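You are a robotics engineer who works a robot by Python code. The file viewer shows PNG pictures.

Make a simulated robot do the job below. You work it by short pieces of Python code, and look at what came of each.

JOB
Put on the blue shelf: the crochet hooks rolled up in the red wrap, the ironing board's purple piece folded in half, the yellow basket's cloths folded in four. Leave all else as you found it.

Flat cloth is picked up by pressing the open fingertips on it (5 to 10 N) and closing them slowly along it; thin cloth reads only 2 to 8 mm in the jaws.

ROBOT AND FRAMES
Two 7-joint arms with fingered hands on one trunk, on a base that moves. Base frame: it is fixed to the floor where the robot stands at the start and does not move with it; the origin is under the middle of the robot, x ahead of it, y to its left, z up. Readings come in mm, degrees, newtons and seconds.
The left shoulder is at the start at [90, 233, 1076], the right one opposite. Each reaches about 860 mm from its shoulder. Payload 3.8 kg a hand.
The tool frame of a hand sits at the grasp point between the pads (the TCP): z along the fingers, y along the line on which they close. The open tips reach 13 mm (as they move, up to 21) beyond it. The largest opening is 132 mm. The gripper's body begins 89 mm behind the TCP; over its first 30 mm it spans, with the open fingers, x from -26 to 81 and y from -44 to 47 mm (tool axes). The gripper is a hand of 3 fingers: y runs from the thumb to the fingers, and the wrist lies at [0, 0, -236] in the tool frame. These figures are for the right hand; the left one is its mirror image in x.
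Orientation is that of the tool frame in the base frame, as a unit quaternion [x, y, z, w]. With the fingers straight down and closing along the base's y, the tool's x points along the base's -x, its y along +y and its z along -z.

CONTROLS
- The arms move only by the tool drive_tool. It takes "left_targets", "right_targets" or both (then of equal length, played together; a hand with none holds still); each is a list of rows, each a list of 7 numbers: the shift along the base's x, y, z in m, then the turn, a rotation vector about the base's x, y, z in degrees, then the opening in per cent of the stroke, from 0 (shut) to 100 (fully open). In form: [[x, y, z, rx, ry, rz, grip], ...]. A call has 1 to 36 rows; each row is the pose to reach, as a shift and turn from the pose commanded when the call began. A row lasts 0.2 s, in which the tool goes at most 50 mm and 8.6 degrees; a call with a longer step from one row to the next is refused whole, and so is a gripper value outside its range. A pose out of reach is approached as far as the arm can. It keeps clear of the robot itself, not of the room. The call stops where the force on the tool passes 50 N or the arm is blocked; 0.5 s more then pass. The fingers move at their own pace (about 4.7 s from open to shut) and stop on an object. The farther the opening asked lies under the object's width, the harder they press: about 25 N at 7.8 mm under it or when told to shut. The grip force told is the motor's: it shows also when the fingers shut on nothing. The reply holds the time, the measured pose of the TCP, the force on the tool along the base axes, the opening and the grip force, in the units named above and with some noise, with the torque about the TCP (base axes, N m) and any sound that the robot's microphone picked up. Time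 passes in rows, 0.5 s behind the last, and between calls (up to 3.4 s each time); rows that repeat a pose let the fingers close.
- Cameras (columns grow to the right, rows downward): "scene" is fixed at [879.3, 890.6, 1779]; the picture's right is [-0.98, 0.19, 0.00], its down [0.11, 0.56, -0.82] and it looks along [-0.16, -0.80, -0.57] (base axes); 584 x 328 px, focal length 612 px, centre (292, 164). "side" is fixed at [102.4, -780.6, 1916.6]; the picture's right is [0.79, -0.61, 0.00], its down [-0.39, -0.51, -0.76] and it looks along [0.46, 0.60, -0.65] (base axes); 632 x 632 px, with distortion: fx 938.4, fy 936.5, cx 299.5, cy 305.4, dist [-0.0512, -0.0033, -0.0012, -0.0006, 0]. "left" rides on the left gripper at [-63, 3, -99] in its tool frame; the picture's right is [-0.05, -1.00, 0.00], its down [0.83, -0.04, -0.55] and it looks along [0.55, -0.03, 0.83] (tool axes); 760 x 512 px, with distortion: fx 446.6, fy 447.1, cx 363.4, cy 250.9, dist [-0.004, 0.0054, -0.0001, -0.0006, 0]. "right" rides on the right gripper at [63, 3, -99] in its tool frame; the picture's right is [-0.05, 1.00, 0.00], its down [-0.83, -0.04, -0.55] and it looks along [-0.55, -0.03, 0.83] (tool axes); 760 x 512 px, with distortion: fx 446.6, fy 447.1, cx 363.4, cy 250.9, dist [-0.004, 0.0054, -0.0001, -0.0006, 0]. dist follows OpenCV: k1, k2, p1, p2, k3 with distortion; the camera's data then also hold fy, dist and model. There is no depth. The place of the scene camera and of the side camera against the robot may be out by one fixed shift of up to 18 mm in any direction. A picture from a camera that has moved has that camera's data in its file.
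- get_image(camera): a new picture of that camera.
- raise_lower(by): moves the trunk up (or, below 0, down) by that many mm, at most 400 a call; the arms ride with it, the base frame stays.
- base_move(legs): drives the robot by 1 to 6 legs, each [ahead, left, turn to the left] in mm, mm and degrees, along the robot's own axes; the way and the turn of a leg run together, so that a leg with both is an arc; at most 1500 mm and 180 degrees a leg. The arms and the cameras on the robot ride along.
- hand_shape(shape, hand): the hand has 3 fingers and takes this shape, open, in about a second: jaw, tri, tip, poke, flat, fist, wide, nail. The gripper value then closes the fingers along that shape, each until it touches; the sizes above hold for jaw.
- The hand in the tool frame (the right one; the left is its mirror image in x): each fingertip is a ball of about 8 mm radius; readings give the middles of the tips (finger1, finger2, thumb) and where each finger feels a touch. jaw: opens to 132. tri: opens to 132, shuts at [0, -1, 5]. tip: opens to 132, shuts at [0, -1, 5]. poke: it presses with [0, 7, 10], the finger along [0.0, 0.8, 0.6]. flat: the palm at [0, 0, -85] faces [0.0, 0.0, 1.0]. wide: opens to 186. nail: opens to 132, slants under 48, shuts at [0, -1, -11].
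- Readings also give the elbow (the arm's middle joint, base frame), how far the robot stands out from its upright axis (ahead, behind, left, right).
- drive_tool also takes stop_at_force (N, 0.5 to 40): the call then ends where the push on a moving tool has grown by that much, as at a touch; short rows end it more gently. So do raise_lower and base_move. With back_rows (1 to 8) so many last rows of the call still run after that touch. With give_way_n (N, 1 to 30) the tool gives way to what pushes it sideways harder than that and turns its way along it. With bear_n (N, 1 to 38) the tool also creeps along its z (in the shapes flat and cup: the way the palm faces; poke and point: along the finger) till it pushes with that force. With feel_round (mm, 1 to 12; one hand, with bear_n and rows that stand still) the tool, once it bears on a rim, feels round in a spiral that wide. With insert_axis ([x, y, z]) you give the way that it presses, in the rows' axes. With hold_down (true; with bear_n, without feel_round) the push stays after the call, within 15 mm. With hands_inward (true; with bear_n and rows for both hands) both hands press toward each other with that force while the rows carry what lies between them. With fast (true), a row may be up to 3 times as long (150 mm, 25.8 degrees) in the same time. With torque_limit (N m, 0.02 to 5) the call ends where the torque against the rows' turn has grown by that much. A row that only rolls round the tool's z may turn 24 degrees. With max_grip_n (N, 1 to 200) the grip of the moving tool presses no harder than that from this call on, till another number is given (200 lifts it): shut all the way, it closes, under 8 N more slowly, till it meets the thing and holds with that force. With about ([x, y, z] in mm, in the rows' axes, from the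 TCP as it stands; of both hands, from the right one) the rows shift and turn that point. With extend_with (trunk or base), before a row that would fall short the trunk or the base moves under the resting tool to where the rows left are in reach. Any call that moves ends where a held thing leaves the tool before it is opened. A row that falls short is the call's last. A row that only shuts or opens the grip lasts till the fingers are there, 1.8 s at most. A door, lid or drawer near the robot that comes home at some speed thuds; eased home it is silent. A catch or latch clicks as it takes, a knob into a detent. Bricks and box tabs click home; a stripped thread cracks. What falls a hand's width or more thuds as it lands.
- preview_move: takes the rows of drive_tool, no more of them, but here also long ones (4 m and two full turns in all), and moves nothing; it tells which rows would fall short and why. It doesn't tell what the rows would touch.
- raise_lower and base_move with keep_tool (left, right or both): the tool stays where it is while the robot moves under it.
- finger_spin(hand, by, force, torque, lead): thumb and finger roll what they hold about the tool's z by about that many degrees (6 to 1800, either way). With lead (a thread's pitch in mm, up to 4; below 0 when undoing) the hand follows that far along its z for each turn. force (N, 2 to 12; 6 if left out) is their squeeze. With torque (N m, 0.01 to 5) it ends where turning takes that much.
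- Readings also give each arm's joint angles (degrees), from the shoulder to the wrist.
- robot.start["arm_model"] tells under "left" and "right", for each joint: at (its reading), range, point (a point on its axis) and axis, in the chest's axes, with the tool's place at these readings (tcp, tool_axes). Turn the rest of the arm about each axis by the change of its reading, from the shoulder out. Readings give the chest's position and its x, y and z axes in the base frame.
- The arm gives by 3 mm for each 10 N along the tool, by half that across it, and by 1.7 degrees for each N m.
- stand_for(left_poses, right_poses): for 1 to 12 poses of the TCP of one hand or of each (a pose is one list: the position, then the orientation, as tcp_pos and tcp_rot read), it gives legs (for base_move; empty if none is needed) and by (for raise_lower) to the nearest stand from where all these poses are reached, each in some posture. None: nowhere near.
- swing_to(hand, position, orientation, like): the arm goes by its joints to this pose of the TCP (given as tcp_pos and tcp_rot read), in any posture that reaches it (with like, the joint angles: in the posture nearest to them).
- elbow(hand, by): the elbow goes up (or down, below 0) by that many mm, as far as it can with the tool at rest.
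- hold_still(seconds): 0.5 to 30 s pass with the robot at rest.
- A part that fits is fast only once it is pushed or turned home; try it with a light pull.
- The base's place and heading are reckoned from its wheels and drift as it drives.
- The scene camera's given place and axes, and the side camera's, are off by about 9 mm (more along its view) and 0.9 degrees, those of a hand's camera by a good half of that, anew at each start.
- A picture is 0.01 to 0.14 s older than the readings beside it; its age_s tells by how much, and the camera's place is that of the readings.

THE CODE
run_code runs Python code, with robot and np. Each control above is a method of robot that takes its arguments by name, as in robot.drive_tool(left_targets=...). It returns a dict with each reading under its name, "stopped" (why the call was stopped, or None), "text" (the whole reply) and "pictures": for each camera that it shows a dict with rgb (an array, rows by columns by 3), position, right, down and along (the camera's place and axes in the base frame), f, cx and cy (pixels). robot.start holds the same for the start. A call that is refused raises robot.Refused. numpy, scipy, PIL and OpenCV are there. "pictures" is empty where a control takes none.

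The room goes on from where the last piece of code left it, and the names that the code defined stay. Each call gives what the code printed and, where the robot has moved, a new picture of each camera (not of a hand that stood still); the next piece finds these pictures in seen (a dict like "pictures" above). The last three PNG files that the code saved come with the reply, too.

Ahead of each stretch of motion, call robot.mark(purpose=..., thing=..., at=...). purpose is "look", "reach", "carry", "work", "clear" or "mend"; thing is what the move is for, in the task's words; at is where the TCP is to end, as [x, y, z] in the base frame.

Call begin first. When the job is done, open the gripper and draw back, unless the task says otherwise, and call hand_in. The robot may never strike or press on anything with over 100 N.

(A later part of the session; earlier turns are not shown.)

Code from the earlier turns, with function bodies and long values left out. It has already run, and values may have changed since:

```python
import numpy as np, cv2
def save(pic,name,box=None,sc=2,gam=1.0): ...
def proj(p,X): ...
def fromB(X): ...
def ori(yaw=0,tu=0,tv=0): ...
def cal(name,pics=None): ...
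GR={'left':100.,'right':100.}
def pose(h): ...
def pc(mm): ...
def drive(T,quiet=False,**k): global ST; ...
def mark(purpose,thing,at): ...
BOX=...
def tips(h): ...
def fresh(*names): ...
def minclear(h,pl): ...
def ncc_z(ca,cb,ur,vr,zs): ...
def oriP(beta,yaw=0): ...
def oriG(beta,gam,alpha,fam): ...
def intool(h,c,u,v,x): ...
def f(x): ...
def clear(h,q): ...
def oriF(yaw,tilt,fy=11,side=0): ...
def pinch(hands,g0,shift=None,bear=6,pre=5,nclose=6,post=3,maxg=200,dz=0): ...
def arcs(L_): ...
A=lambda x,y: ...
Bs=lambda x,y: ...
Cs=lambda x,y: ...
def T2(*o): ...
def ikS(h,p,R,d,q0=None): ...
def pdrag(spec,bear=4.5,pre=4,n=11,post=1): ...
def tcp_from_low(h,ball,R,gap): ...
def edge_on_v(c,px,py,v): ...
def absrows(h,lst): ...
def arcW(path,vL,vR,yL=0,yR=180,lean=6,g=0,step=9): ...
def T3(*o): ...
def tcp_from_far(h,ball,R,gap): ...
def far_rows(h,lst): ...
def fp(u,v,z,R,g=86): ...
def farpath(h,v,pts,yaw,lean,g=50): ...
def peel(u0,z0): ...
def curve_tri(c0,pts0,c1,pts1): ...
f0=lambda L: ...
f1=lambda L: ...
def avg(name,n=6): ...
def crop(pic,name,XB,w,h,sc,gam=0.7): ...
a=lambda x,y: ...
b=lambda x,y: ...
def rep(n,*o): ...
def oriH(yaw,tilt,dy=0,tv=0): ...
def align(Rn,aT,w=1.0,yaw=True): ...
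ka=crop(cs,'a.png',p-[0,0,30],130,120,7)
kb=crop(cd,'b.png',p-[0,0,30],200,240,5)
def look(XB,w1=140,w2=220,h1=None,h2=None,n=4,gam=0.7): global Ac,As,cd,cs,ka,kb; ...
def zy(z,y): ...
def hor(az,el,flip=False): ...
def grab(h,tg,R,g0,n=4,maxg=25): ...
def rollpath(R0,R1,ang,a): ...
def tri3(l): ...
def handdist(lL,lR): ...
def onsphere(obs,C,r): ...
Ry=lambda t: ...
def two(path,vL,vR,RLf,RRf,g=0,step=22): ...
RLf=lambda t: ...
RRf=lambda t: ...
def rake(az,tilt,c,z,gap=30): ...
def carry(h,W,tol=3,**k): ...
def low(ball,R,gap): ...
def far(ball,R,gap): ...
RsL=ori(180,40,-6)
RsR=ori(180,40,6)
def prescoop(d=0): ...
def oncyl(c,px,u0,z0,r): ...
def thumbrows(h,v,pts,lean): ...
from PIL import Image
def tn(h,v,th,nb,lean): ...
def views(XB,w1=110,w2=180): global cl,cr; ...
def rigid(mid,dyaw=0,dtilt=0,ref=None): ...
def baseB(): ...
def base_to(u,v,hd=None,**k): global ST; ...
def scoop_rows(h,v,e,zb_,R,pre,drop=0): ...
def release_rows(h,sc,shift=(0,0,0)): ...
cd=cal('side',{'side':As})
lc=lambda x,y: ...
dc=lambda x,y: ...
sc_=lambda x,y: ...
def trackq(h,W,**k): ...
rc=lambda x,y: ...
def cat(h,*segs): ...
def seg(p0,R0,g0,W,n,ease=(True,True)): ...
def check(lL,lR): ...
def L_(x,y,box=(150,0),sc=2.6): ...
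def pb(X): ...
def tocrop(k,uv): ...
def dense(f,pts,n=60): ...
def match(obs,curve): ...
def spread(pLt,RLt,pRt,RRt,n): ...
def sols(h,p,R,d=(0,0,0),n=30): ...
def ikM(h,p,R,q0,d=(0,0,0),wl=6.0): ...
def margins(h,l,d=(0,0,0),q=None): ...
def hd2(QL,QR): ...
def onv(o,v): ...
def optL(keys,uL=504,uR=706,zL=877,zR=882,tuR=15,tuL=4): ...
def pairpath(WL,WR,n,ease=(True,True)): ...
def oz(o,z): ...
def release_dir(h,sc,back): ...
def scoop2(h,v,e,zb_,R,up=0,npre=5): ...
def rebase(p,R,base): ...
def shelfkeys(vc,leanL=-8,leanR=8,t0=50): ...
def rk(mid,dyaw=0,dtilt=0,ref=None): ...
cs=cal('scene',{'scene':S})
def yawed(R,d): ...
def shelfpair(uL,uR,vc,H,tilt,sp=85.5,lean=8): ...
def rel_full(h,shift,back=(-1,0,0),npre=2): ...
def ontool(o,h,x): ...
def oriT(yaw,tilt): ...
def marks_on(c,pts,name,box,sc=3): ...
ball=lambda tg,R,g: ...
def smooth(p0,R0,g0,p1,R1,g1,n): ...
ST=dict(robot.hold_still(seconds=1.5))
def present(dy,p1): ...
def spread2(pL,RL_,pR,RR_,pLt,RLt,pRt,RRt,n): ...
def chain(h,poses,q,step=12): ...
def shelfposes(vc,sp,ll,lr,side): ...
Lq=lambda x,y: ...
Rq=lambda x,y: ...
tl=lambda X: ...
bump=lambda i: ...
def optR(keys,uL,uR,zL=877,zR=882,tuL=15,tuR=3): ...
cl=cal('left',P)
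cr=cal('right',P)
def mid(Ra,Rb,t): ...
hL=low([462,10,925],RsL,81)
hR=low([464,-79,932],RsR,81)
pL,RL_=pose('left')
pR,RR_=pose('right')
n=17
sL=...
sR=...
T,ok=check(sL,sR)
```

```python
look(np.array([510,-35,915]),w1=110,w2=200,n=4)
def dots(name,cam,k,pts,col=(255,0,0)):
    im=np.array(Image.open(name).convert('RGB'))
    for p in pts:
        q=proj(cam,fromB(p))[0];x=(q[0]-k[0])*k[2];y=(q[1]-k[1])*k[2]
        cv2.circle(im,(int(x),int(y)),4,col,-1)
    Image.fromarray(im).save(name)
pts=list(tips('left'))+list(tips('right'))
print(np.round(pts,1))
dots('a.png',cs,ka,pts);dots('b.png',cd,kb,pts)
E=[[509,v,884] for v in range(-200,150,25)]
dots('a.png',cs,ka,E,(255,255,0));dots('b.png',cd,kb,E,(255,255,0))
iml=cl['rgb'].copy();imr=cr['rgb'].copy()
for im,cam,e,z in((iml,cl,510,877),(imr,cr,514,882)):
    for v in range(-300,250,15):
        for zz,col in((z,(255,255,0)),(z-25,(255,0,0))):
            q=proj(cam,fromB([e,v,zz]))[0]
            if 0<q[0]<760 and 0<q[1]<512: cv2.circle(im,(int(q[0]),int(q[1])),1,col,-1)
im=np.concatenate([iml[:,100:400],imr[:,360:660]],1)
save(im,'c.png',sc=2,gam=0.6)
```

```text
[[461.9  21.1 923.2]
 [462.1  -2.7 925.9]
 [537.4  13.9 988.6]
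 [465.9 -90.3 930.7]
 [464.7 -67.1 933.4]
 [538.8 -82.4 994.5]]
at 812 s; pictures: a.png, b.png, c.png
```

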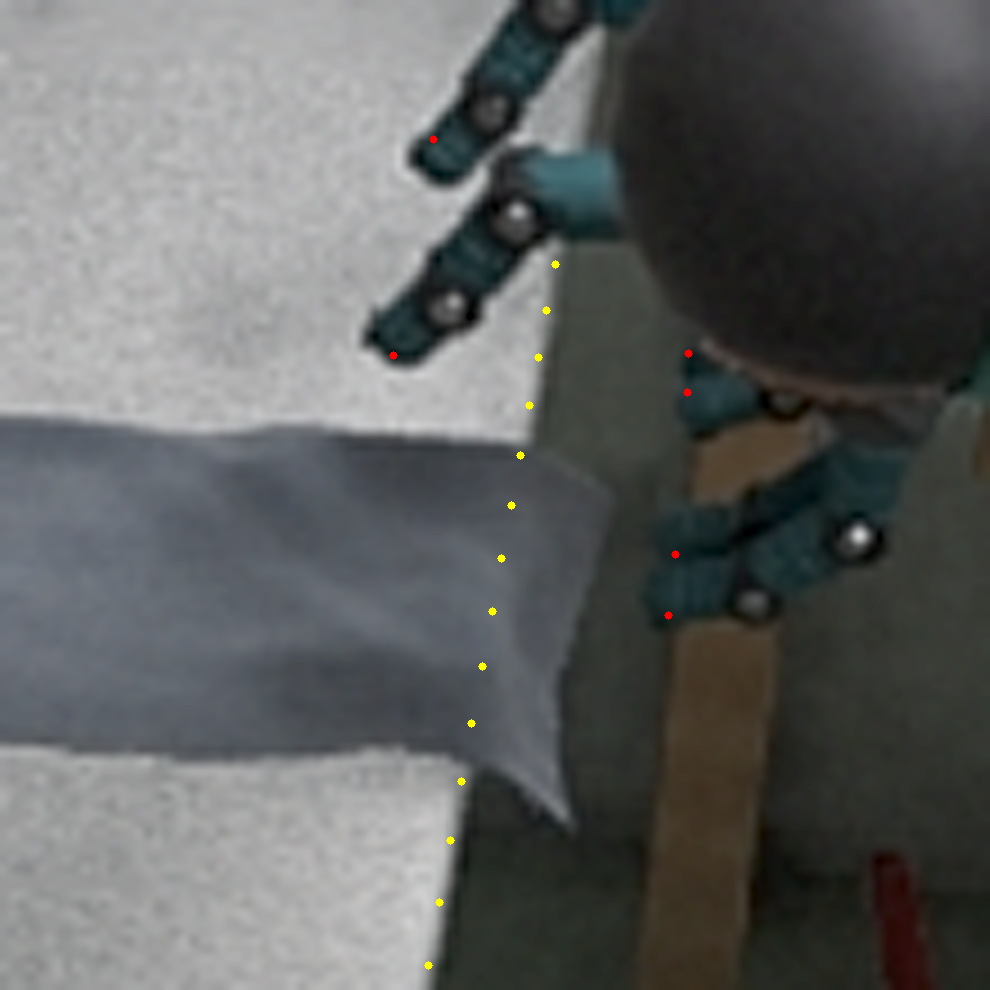

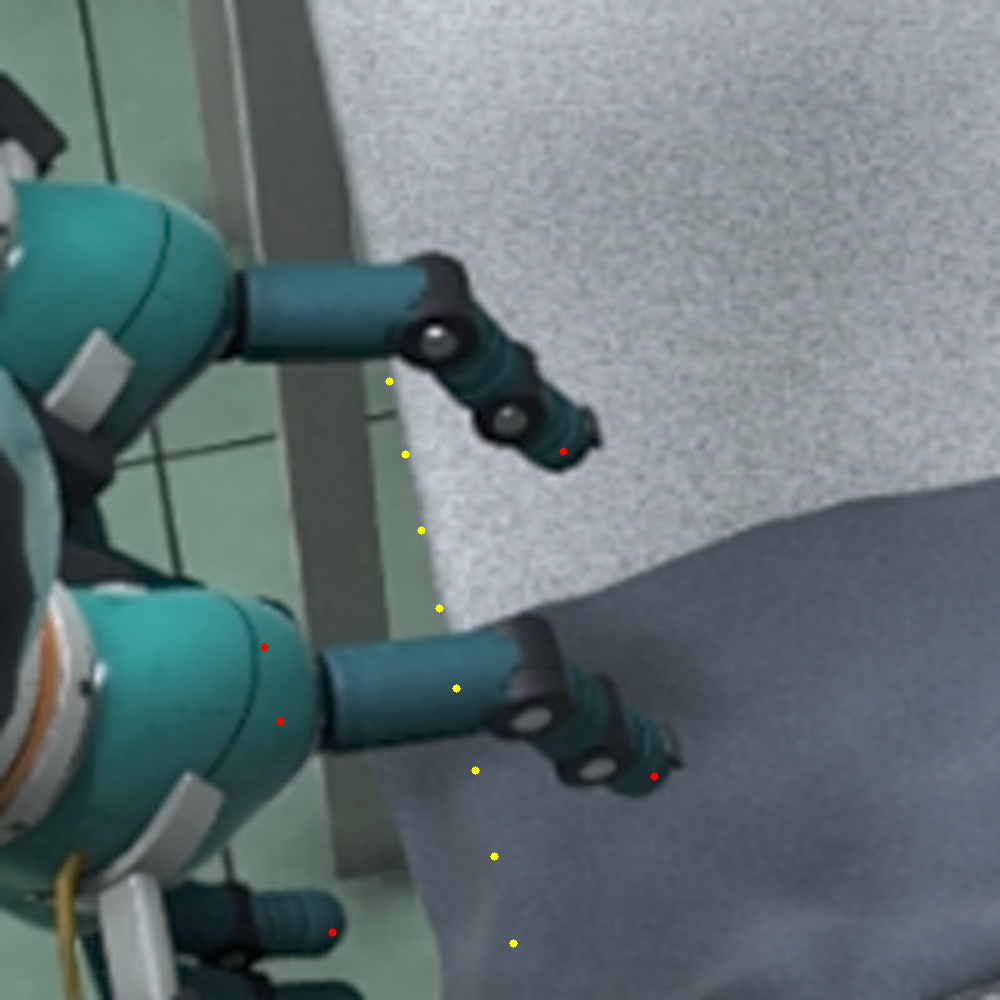

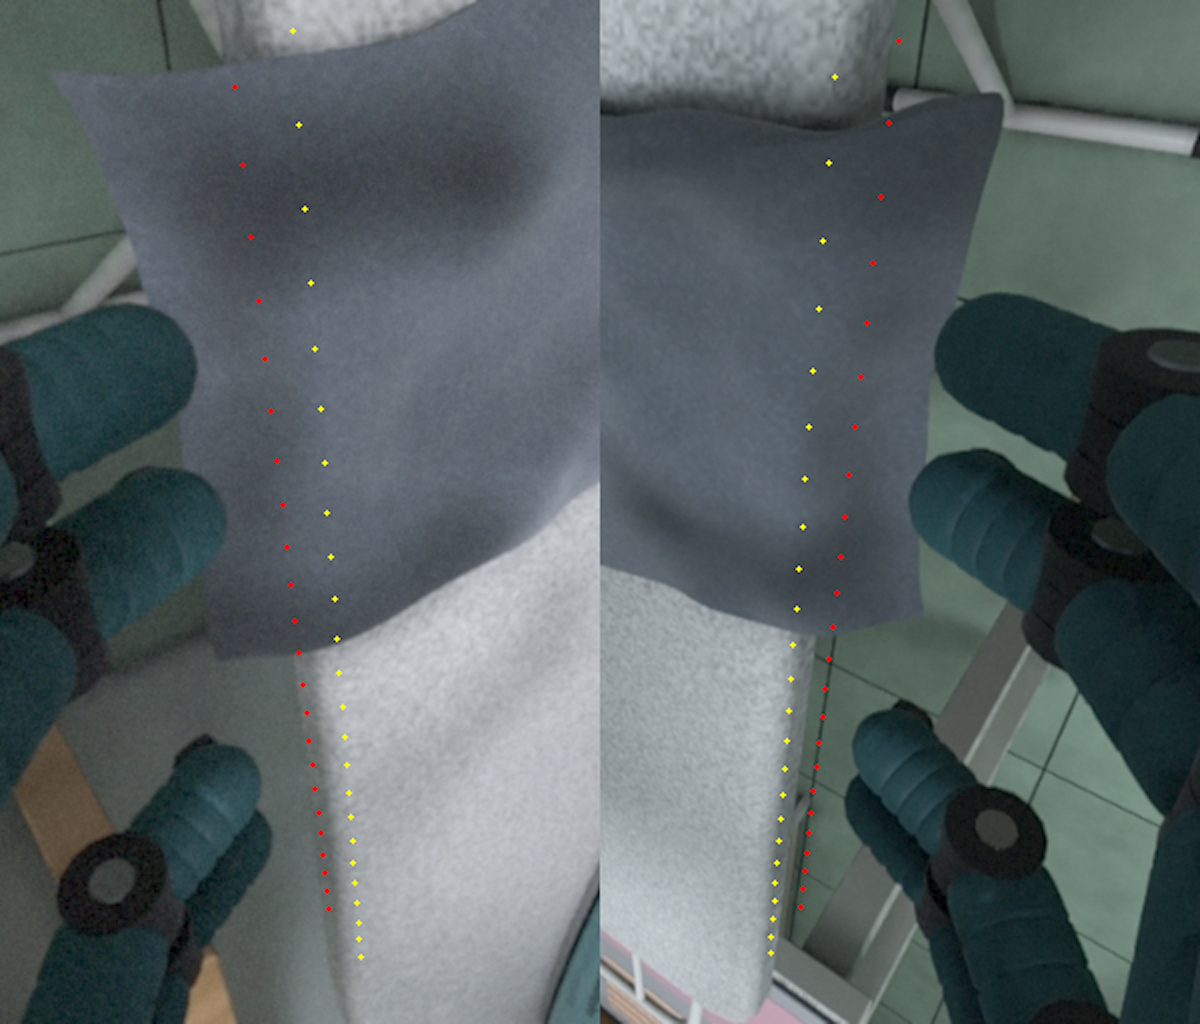

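```python
lL=scoop2('left',10,510,876,RsL,up=7);lR=scoop2('right',-79,513.5,881.5,RsR,up=10)
T={'left_targets':absrows('left',lL),'right_targets':absrows('right',lR)}
print(len(lL),robot.preview_move(**T)['text'][:200]);print(min(handdist(lL,lR)[0]))
mark('reach','dark grey cloth',lL[-1][0])
r=drive(T,max_grip_n=25)
views([510,-35,890],w1=110,w2=200)
```

```text
26 every row is in reach
left fingertips at the last pose, as now bent (base frame): [[442.0, -171.0, 862.0], [433.0, -193.0, 865.0], [507.0, -209.0, 928.0]]
right fingertips at the last pose, as now ben
51
t 817.2 stopped: None
left B [507.5  11.5 898.4] z [0.64, -0.09, -0.76] y [-0.77, -0.03, -0.64] F [-3.   1.9  1. ] gap 0.0 grip 6.1 
   q [100.5, 35.9, -98.3, 126.9, -140.9, 82.9, 124.5] elbow [ 441.5  295.5 1196.1] tips [[-12.4, 6.0, 5.9], [12.0, 6.2, 5.1], [0.5, -8.2, 5.4]]
right B [510.8 -80.1 904.1] z [0.64, 0.1, -0.76] y [-0.76, 0.04, -0.64] F [-0.4  1.2  0.1] gap 0.0 grip 7.1 
   q [124.1, 39.8, -128.0, 134.7, 32.3, -61.9, -35.1] elbow [ 408.9 -282.5 1318. ] tips [[11.7, 3.7, 5.4], [-12.0, 2.6, 5.5], [-0.5, -12.0, 5.2]]
  > left joints allow a turn about the tool's z of: [360.0, -90.0]
  > right joints allow a turn about the tool's z of: [330.0, -160.0]
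at 818 s; pictures: scene, right, left, side, a.png, b.png, c.png
```

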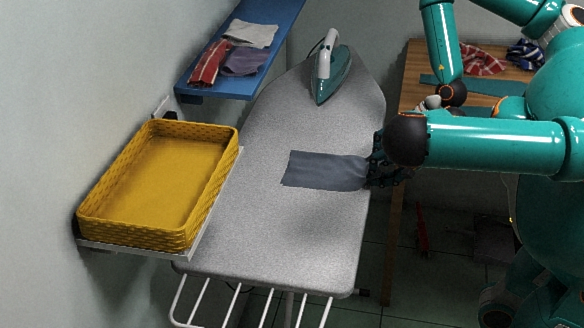

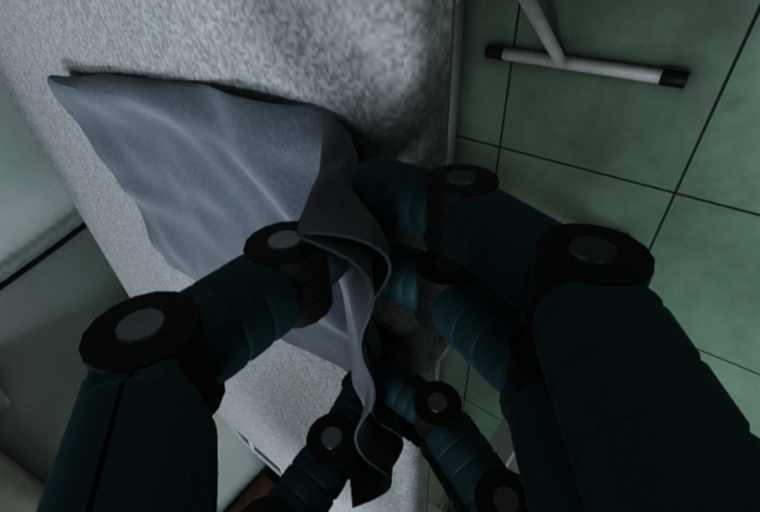

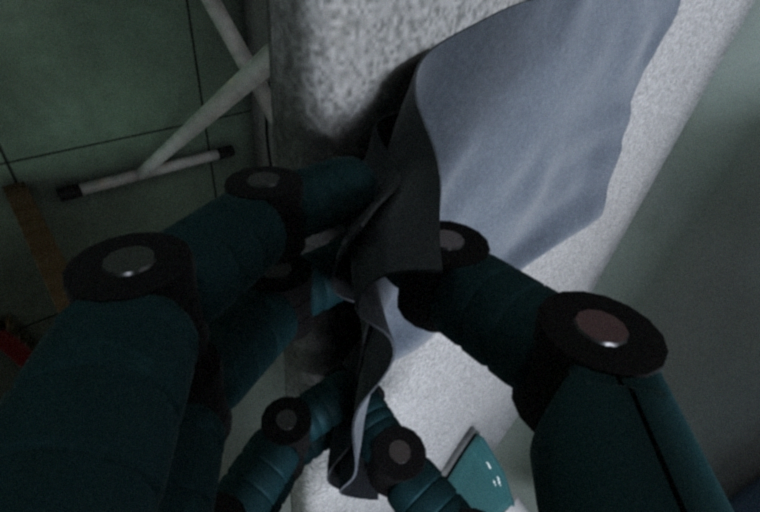

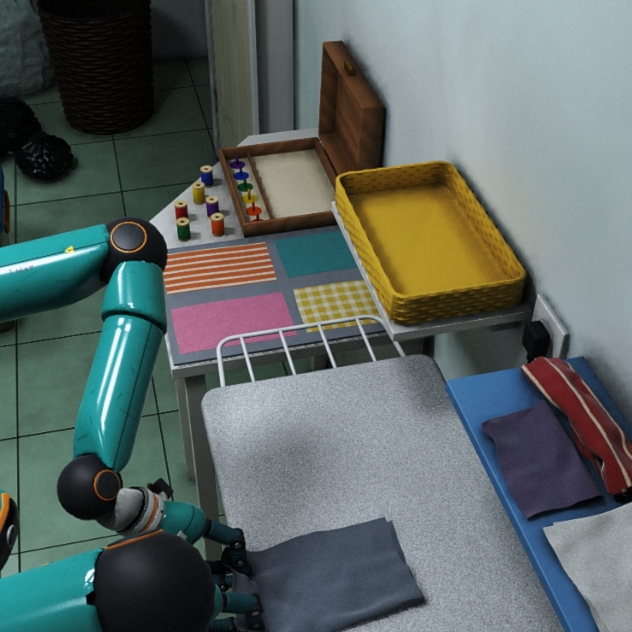

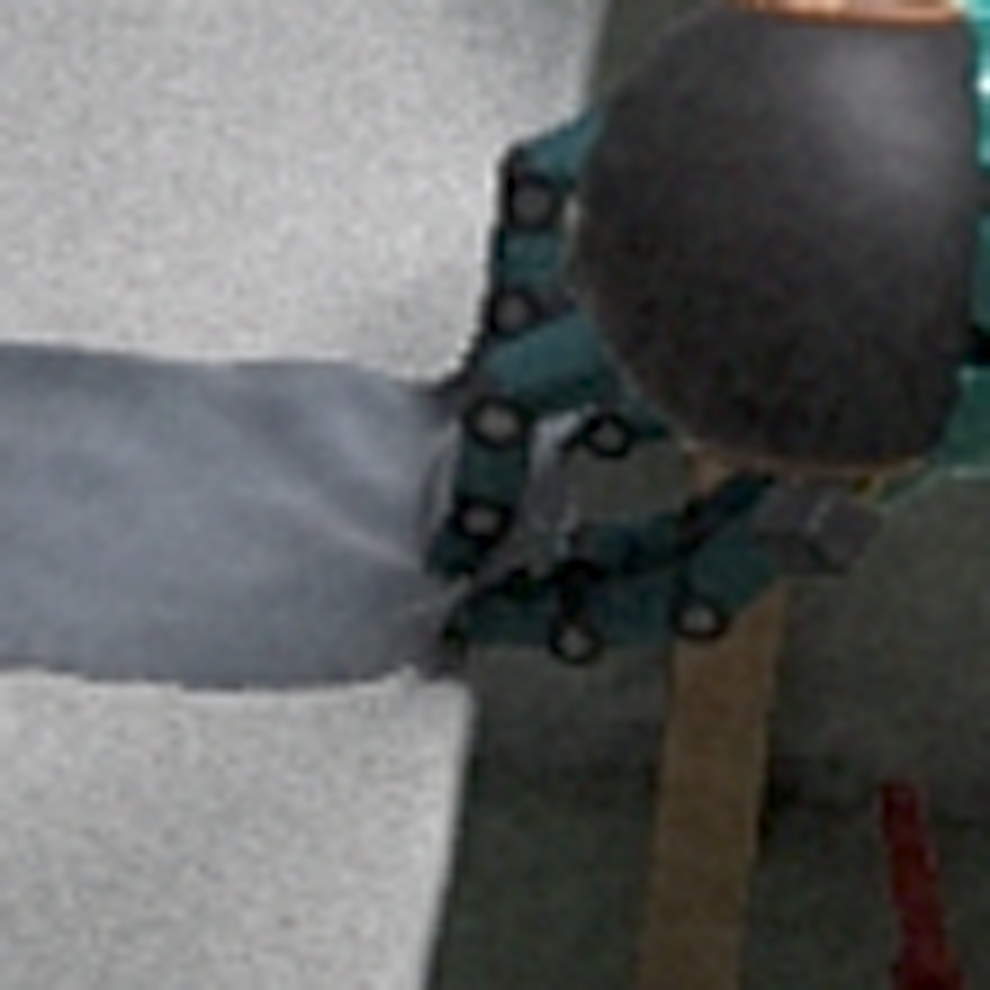

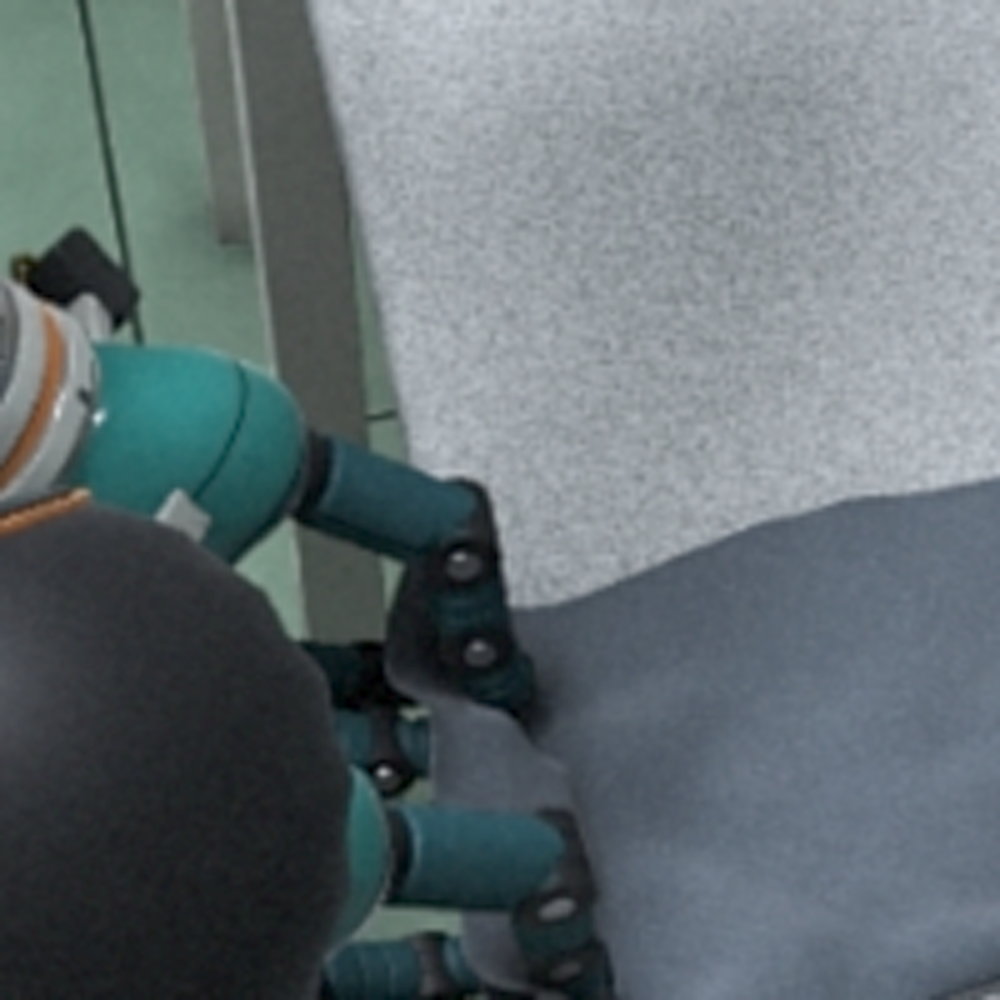

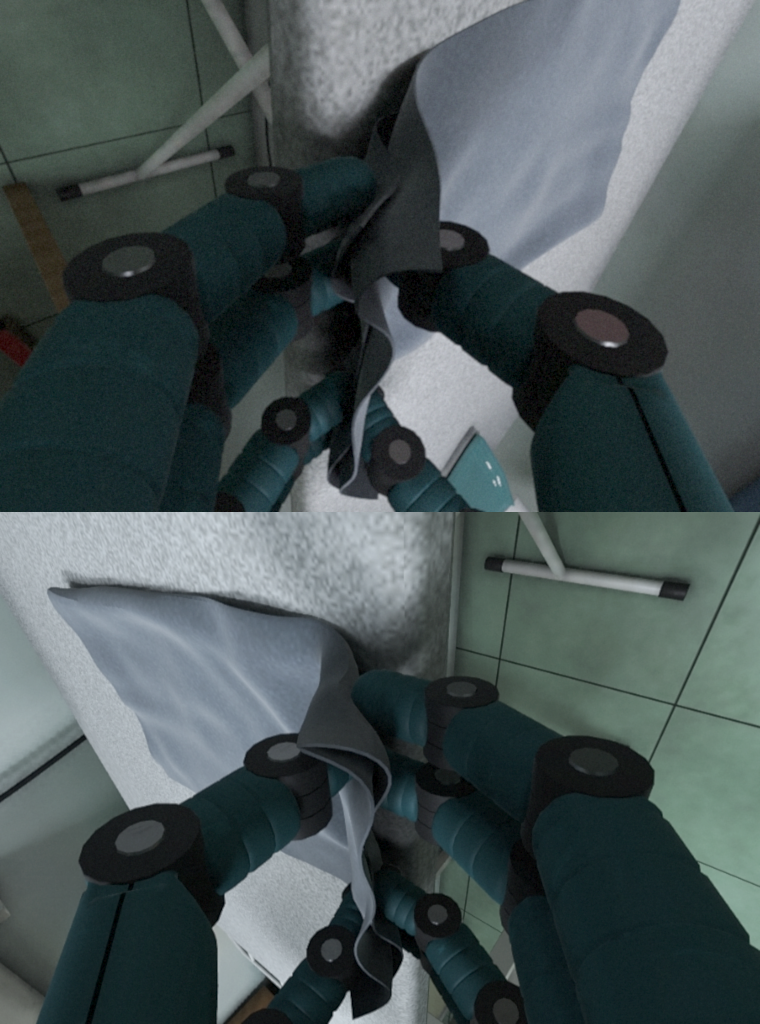

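```python
P={h:avg(h,4) for h in('left','right')}
cl=cal('left',P);cr=cal('right',P)
save(P['left'],'a.png',box=(270,60,500,512),sc=2.6,gam=0.42)
save(P['right'],'b.png',box=(250,80,480,512),sc=2.6,gam=0.45)
print(pose('left')[0],pose('right')[0],baseB(),GR,ST.get('time'))
```

```text
[507.5  11.5 898.4] [510.8 -80.1 904.1] (np.float64(74.73918032218307), np.float64(6.379257383755789), -0.8000000000000007) {'left': 0.0, 'right': 0.0} None
at 818 s; pictures: a.png, b.png
```

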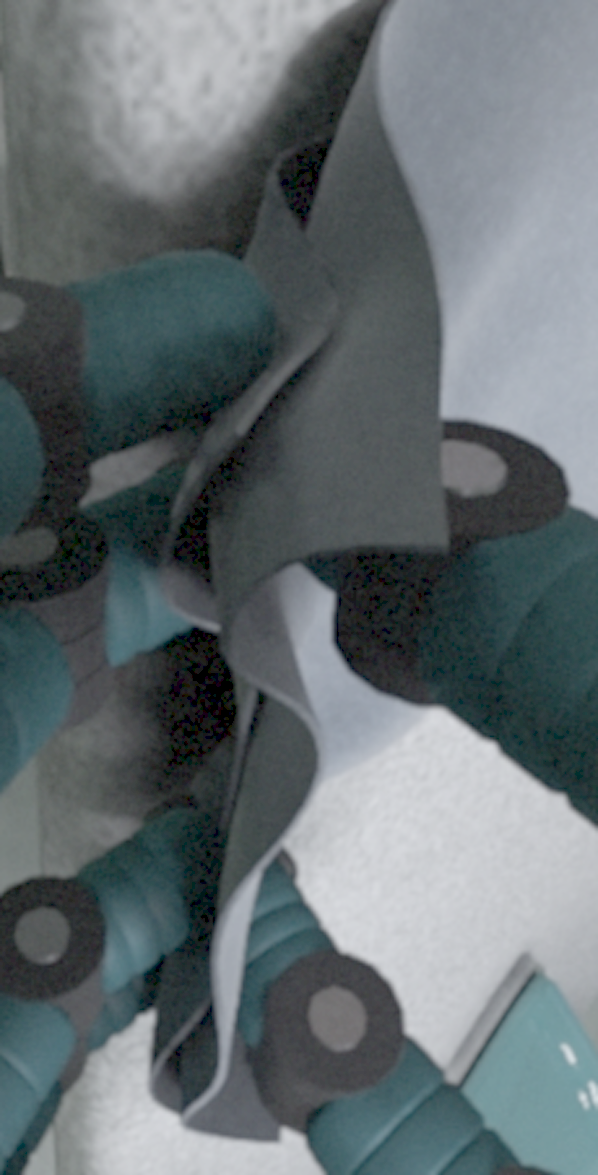

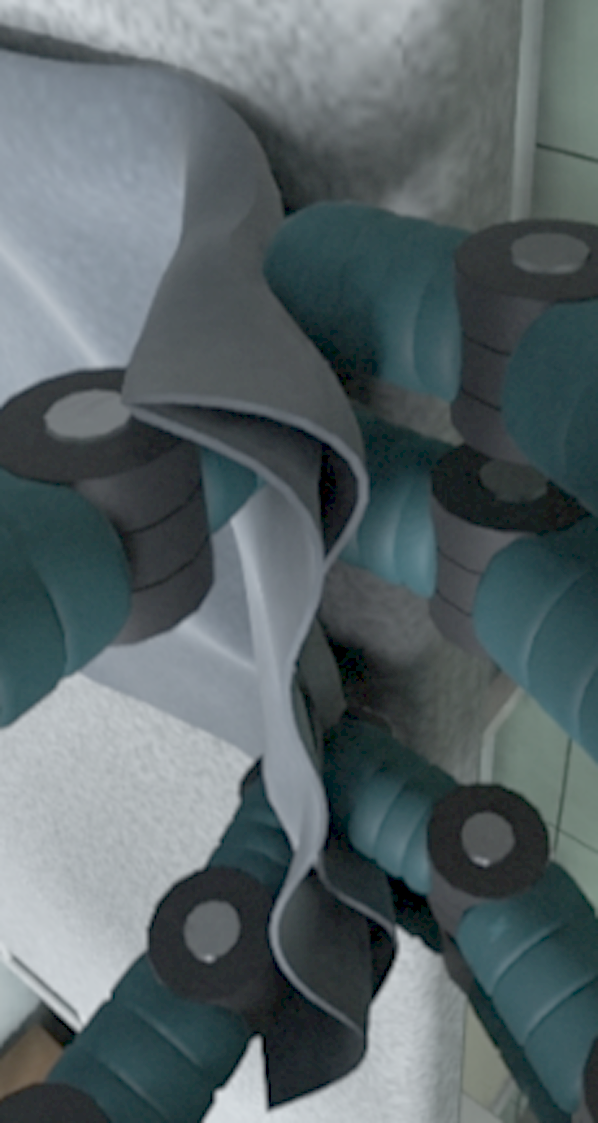

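```python
print([k for k in ST.keys()]);print(ST['text'][-1500:])
A=avg('scene',6);save(A,'a.png',box=(330,130,584,328),sc=4,gam=0.45)
```

```text
['stopped', 'text', 'time_s', 'left_tcp_pos', 'left_tcp_rot', 'left_contact_force', 'left_wrist_torque', 'left_finger_gap', 'left_grip_force', 'left_shape', 'left_fingertips', 'left_joint angles', 'left_elbow', 'right_tcp_pos', 'right_tcp_rot', 'right_contact_force', 'right_wrist_torque', 'right_finger_gap', 'right_grip_force', 'right_shape', 'right_fingertips', 'right_joint angles', 'right_elbow', "left joints allow a turn about the tool's z of", "right joints allow a turn about the tool's z of", 'trunk travel left (down, up)', 'robot x, y, heading', 'stands out', 'chest position', 'chest axes', 'pictures']
time_s: 817.2
left_tcp_pos: [469.3, -193.5, 898.4]
left_tcp_rot: [-0.514, 0.786, -0.313, 0.145]
left_contact_force: [-2.0, 2.9, 1.0]
left_wrist_torque: [-0.37, -0.12, -0.22]
left_finger_gap: 0.0
left_grip_force: 6.1
left_shape: jaw
left_fingertips: [[-12.4, 6.0, 5.9], [12.0, 6.2, 5.1], [0.5, -8.2, 5.4]]
left_joint angles: [100.5, 35.9, -98.3, 126.9, -140.9, 82.9, 124.5]
left_elbow: [523.0, 93.1, 1196.1]
right_tcp_pos: [435.5, -278.6, 904.1]
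right_tcp_rot: [-0.512, 0.786, -0.259, 0.231]
right_contact_force: [0.1, 1.3, 0.1]
right_wrist_torque: [-0.08, 0.06, -0.13]
right_finger_gap: 0.0
right_grip_force: 7.1
right_shape: jaw
right_fingertips: [[11.7, 3.7, 5.4], [-12.0, 2.6, 5.5], [-0.5, -12.0, 5.2]]
right_joint angles: [124.1, 39.8, -128.0, 134.7, 32.3, -61.9, -35.1]
right_elbow: [260.9, -423.0, 1318.0]
left joints allow a turn about the tool's z of: [360.0, -90.0]
right joints allow a turn about the tool's z of: [330.0, -160.0]
trunk travel left (down, up): [-467.0, 15.0]
robot x, y, heading: [71.0, -24.2, -24.5]
stands out: [450.0, 280.0, 360.0, 360.0]
chest position: [72.4, -24.3, 1170.5]
chest axes: [[0.8931, -0.4049, -0.196], [0.4129, 0.9108, 0.0], [0.1785, -0.0809, 0.9806]]
at 818 s; pictures: a.png
```

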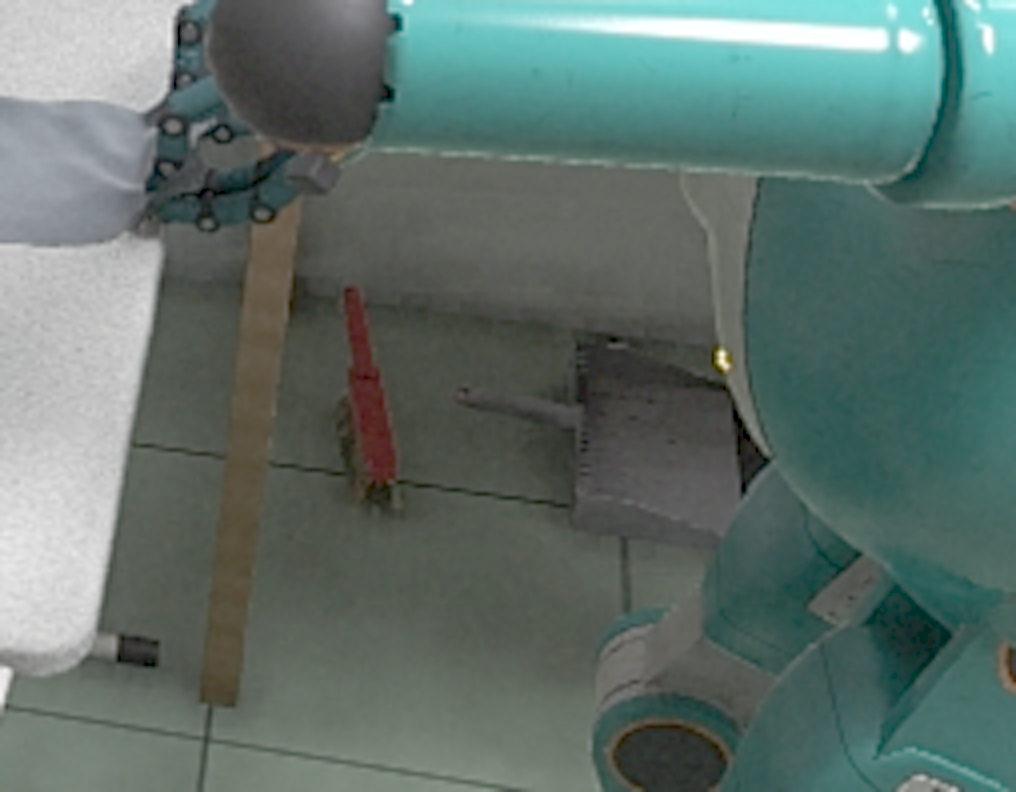

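```python
c_=cal('scene',{'scene':A});s=lambda x,y:(c_,330+x/4,130+y/4)
for z in (150,200,250): print(z,'pod top',oz(s(668,760),z),'pod front',oz(s(595,750),z),'pod far',oz(s(640,612),z))
print('table leg',oz(s(220,705),0),'foot end',oz(s(158,652),12),'dustpan',oz(s(575,528),0),oz(s(720,545),0),'brush',oz(s(385,510),0))
print('feet R',oz((cr,688,79),12),oz((cr,486,52),12),'feet L',oz((cl,58,193),12),oz((cl,234,151),12))
print(BOX)
print(robot.start['text'][:1500] if 'text' in robot.start else robot.start.keys())
```

```text
150 pod top [  71.7 -295.9  150. ] pod front [ 131.  -294.2  150. ] pod far [  87.  -463.7  150. ]
200 pod top [  83.3 -250.3  200. ] pod front [ 140.7 -248.7  200. ] pod far [  98.1 -412.9  200. ]
250 pod top [  94.9 -204.7  250. ] pod front [ 150.5 -203.1  250. ] pod far [ 109.2 -362.2  250. ]
table leg [ 442.9 -413.1    0. ] foot end [ 506.6 -455.7   12. ] dustpan [ 112.8 -721.1    0. ] [ -28.9 -726.5    0. ] brush [ 301.7 -707.5    0. ]
feet R [529.7 172.5  12. ] [917.6 170.9  12. ] feet L [ 494.8 -443.7   12. ] [ 876.6 -452.    12. ]
{'blue': ((779, -560, 1103), (960, 66, 1123)), 'bshelf': ((760, 201, 1065), (960, 523, 1083)), 'basket': ((763, 213, 1080), (952, 518, 1137)), 'iron': ((630, -600, 880), (760, -310, 1020)), 'wall': ((958, -2000, 0), (1100, 2000, 2500))}
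time_s: 0.0
left_tcp_pos: [460.8, 163.3, 983.4]
left_tcp_rot: [-0.003, 1.0, 0.001, -0.004]
left_contact_force: [0.0, 0.0, 0.0]
left_wrist_torque: [0.0, 0.0, 0.0]
left_finger_gap: 131.9
left_grip_force: 0.1
left_shape: jaw
left_fingertips: [[-12.2, 73.6, 4.6], [12.7, 73.8, 5.3], [0.3, -75.3, 3.5]]
left_joint angles: [126.5, 71.1, -73.6, 109.7, -69.2, 96.7, -21.0]
left_elbow: [329.2, 427.1, 1176.0]
right_tcp_pos: [311.5, -196.8, 1240.4]
right_tcp_rot: [-0.002, 1.0, 0.002, 0.003]
right_contact_force: [0.0, 0.0, 0.0]
right_wrist_torque: [0.0, 0.0, 0.0]
right_finger_gap: 131.9
right_grip_force: 0.1
right_shape: jaw
right_fingertips: [[12.2, 73.9, 4.6], [-11.7, 73.3, 5.0], [-0.3, -75.3, 4.2]]
right_joint angles: [18.0, 147.1, 59.2, 87.3, -29.3, 114.8, 143.7]
right_elbow: [146.9, -398.0, 1327.0]
trunk travel left (down, up): [-366.0, 115.0]
robot x, y, heading: [0.5, 1.3, 0.1]
stands out: [550.0, 280.0, 490.0, 480.0]
chest position: [43.1, -0.0, 1065.7]
chest axes: [[0.8861, 0.0, -0.4635], [0.0, 1.0, 0.0], [0.4635, 0.0, 0.8861]]
at 818 s; pictures: none, as the robot has not moved
```

```python
ref=(pose('left'),pose('right'))
def shp(uL,uR,vc,H,tilt,sp=88,lL_=-8,lR_=8,dz=0):
    du=uL-uR;dv=np.sqrt(sp**2-du**2);yw=-np.degrees(np.arctan2(du+5,dv))*0.7
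    return (np.array([uL,vc+dv/2,1114.+H-dz/2]),yawed(ori(180,tilt,lL_),yw),0),(np.array([uR,vc-dv/2,1122.5+H+dz/2]),yawed(ori(180,tilt,lR_),yw),0)
vc=-395
def keys(lL_,lR_):
    return [shp(u,u+5,vc,H,t,lL_=lL_,lR_=lR_) for u,H,t in [(720,232,55),(780,222,55),(817,195,56),(847,170,57),(882,138,57),(900,112,55),(872,82,48),(840,49,44),(822,26,40)]]
for base in [(181,-105,-11),(190,-110,-16),(200,-110,-21),(200,-115,-26)]:
  for ll in [(-8,8),(-18,4),(-20,-2)]:
    K=keys(*ll);res=[]
    for i,h in enumerate(('left','right')):
        ps=[pose(h),rk((600,-25,1040),0,5,ref)[i][:2],rk((650,-25,1140),5,10,ref)[i][:2]]+[rebase(k[i][0],k[i][1],base) for k in K]
        res.append(chain(h,ps,ST[h+'_joint angles'])[:2])
    print(base,ll,res)
```

```text
(181, -105, -11) (-8, 8) [(8, np.float64(17.0)), (11, np.float64(0.0))]
(181, -105, -11) (-18, 4) [(19, np.float64(0.0)), (13, np.float64(0.0))]
(181, -105, -11) (-20, -2) [(19, np.float64(0.0)), (13, np.float64(0.0))]
(190, -110, -16) (-8, 8) [(19, np.float64(0.0)), (9, np.float64(0.0))]
(190, -110, -16) (-18, 4) [(19, np.float64(0.0)), (12, np.float64(0.0))]
(190, -110, -16) (-20, -2) [(19, np.float64(0.0)), (13, np.float64(0.0))]
(200, -110, -21) (-8, 8) [(19, np.float64(0.0)), (5, np.float64(0.0))]
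(200, -110, -21) (-18, 4) [(19, np.float64(0.0)), (8, np.float64(0.0))]
(200, -110, -21) (-20, -2) [(19, np.float64(0.0)), (13, np.float64(0.0))]
(200, -115, -26) (-8, 8) [(19, np.float64(0.0)), (2, np.float64(7.3))]
(200, -115, -26) (-18, 4) [(19, np.float64(0.0)), (2, np.float64(2.1))]
(200, -115, -26) (-20, -2) [(19, np.float64(0.0)), (6, np.float64(0.0))]
at 818 s; pictures: none, as the robot has not moved
```

```python
base=(188,-108,-14);ll=(-15,3)
K=keys(*ll)
for i,h in enumerate(('left','right')):
    ps=[pose(h),rk((600,-25,1040),0,5,ref)[i][:2],rk((650,-25,1140),5,10,ref)[i][:2]]+[rebase(k[i][0],k[i][1],base) for k in K]
    print(h,chain(h,ps,ST[h+'_joint angles']))
K0=shp(705,710,vc,232,55,lL_=ll[0],lR_=ll[1],dz=4)
E=[rebase(K0[i][0],K0[i][1],base) for i in range(2)]
print([e[0].round() for e in E])
def nar(k,d):
    (pL,RL,_),(pR,RR,_)=k;u_=(pL-pR)/np.linalg.norm(pL-pR);return (pL-u_*d/2,RL,0),(pR+u_*d/2,RR,0)
ks=[nar(rk((530,-33,945),0,0,ref),3),nar(rk((600,-26,1040),0,4,ref),4),nar(rk((650,-25,1140),3,9,ref),4),nar(rk((650,-60,1255),9,13,ref),4),((E[0][0],E[0][1],0),(E[1][0],E[1][1],0))]
lL,lR=pairpath([k[0] for k in ks],[k[1] for k in ks],24)
lL=[(pose('left')[0],pose('left')[1],0)]+lL;lR=[(pose('right')[0],pose('right')[1],0)]+lR
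T,ok=check(lL,lR);print(ok,[round(np.linalg.norm(x[0]-y[0]),1) for x,y in zip(lL,lR)])
```

```text
left (19, np.float64(0.0), array([ 119.,   21.,  -80.,   58., -108.,   70.,   81.]))
right (13, np.float64(0.0), array([ 115.,   58.,  -88.,   74.,   94.,  -56., -150.]))
[array([ 634., -112., 1344.]), array([ 659., -197., 1356.])]
left 25 step 24 turn 1.5 clear ((120, 'fing', 'blue', 12), 0.0)
right 25 step 24 turn 1.4 clear ((116, 'fing', 'blue', 12), 0.0)
hands 48 [ 140.   25.  -77.   70. -107.   86.   90.] [ 160.   74. -121.   94.  110.  -48. -146.]
every row is in reach
True [np.float64(91.7), np.float64(91.1), np.float64(89.8), np.float64(88.5), np.float64(88.0), np.float64(87.8), np.float64(87.7), np.float64(87.8), np.float64(87.7), np.float64(87.7), np.float64(87.7), np.float64(87.7), np.float64(87.7), np.float64(87.8), np.float64(87.8), np.float64(87.7), np.float64(87.7), np.float64(87.7), np.float64(87.8), np.float64(87.8), np.float64(88.0), np.float64(88.2), np.float64(88.4), np.float64(88.7), np.float64(88.9)]
at 818 s; pictures: scene, side
```

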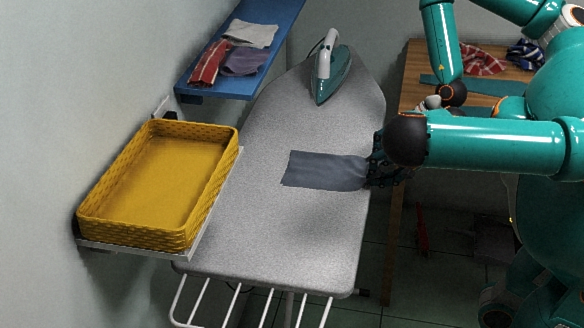

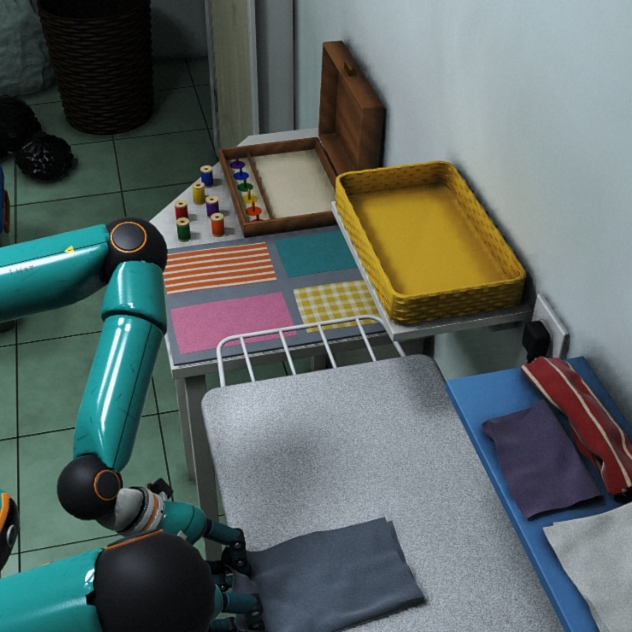

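```python
mark('carry','dark grey cloth',lL[-1][0])
r=drive(T,max_grip_n=25)
views([650,-150,1240],w1=200,w2=330)
```

```text
t 823.4 stopped: None
left B [ 634.  -113.9 1343.4] z [0.84, -0.03, -0.54] y [-0.53, -0.24, -0.81] F [-1.6 -1.6  1.6] gap 0.0 grip 25.6 
   q [140.0, 24.6, -77.6, 69.4, -107.6, 85.7, 89.9] elbow [ 361.5  173.9 1400.9] tips [[-11.5, 4.2, 6.1], [12.6, 2.8, 5.2], [0.3, -5.4, 4.9]]
right B [ 657.4 -195.5 1356.4] z [0.78, 0.23, -0.57] y [-0.57, -0.11, -0.82] F [-2.5  5.7 -0.8] gap 0.0 grip 25.3 
   q [151.3, 76.5, -108.7, 94.3, 103.7, -53.5, -143.8] elbow [ 246.9 -430.1 1410.9] tips [[11.8, 3.0, 4.8], [-11.8, -0.5, 4.0], [-0.1, -8.5, 2.9]]
  > left joints allow a turn about the tool's z of: [260.0, -100.0]
  > right joints allow a turn about the tool's z of: [320.0, -30.0]
at 824 s; pictures: scene, right, left, side, a.png, b.png, c.png
```

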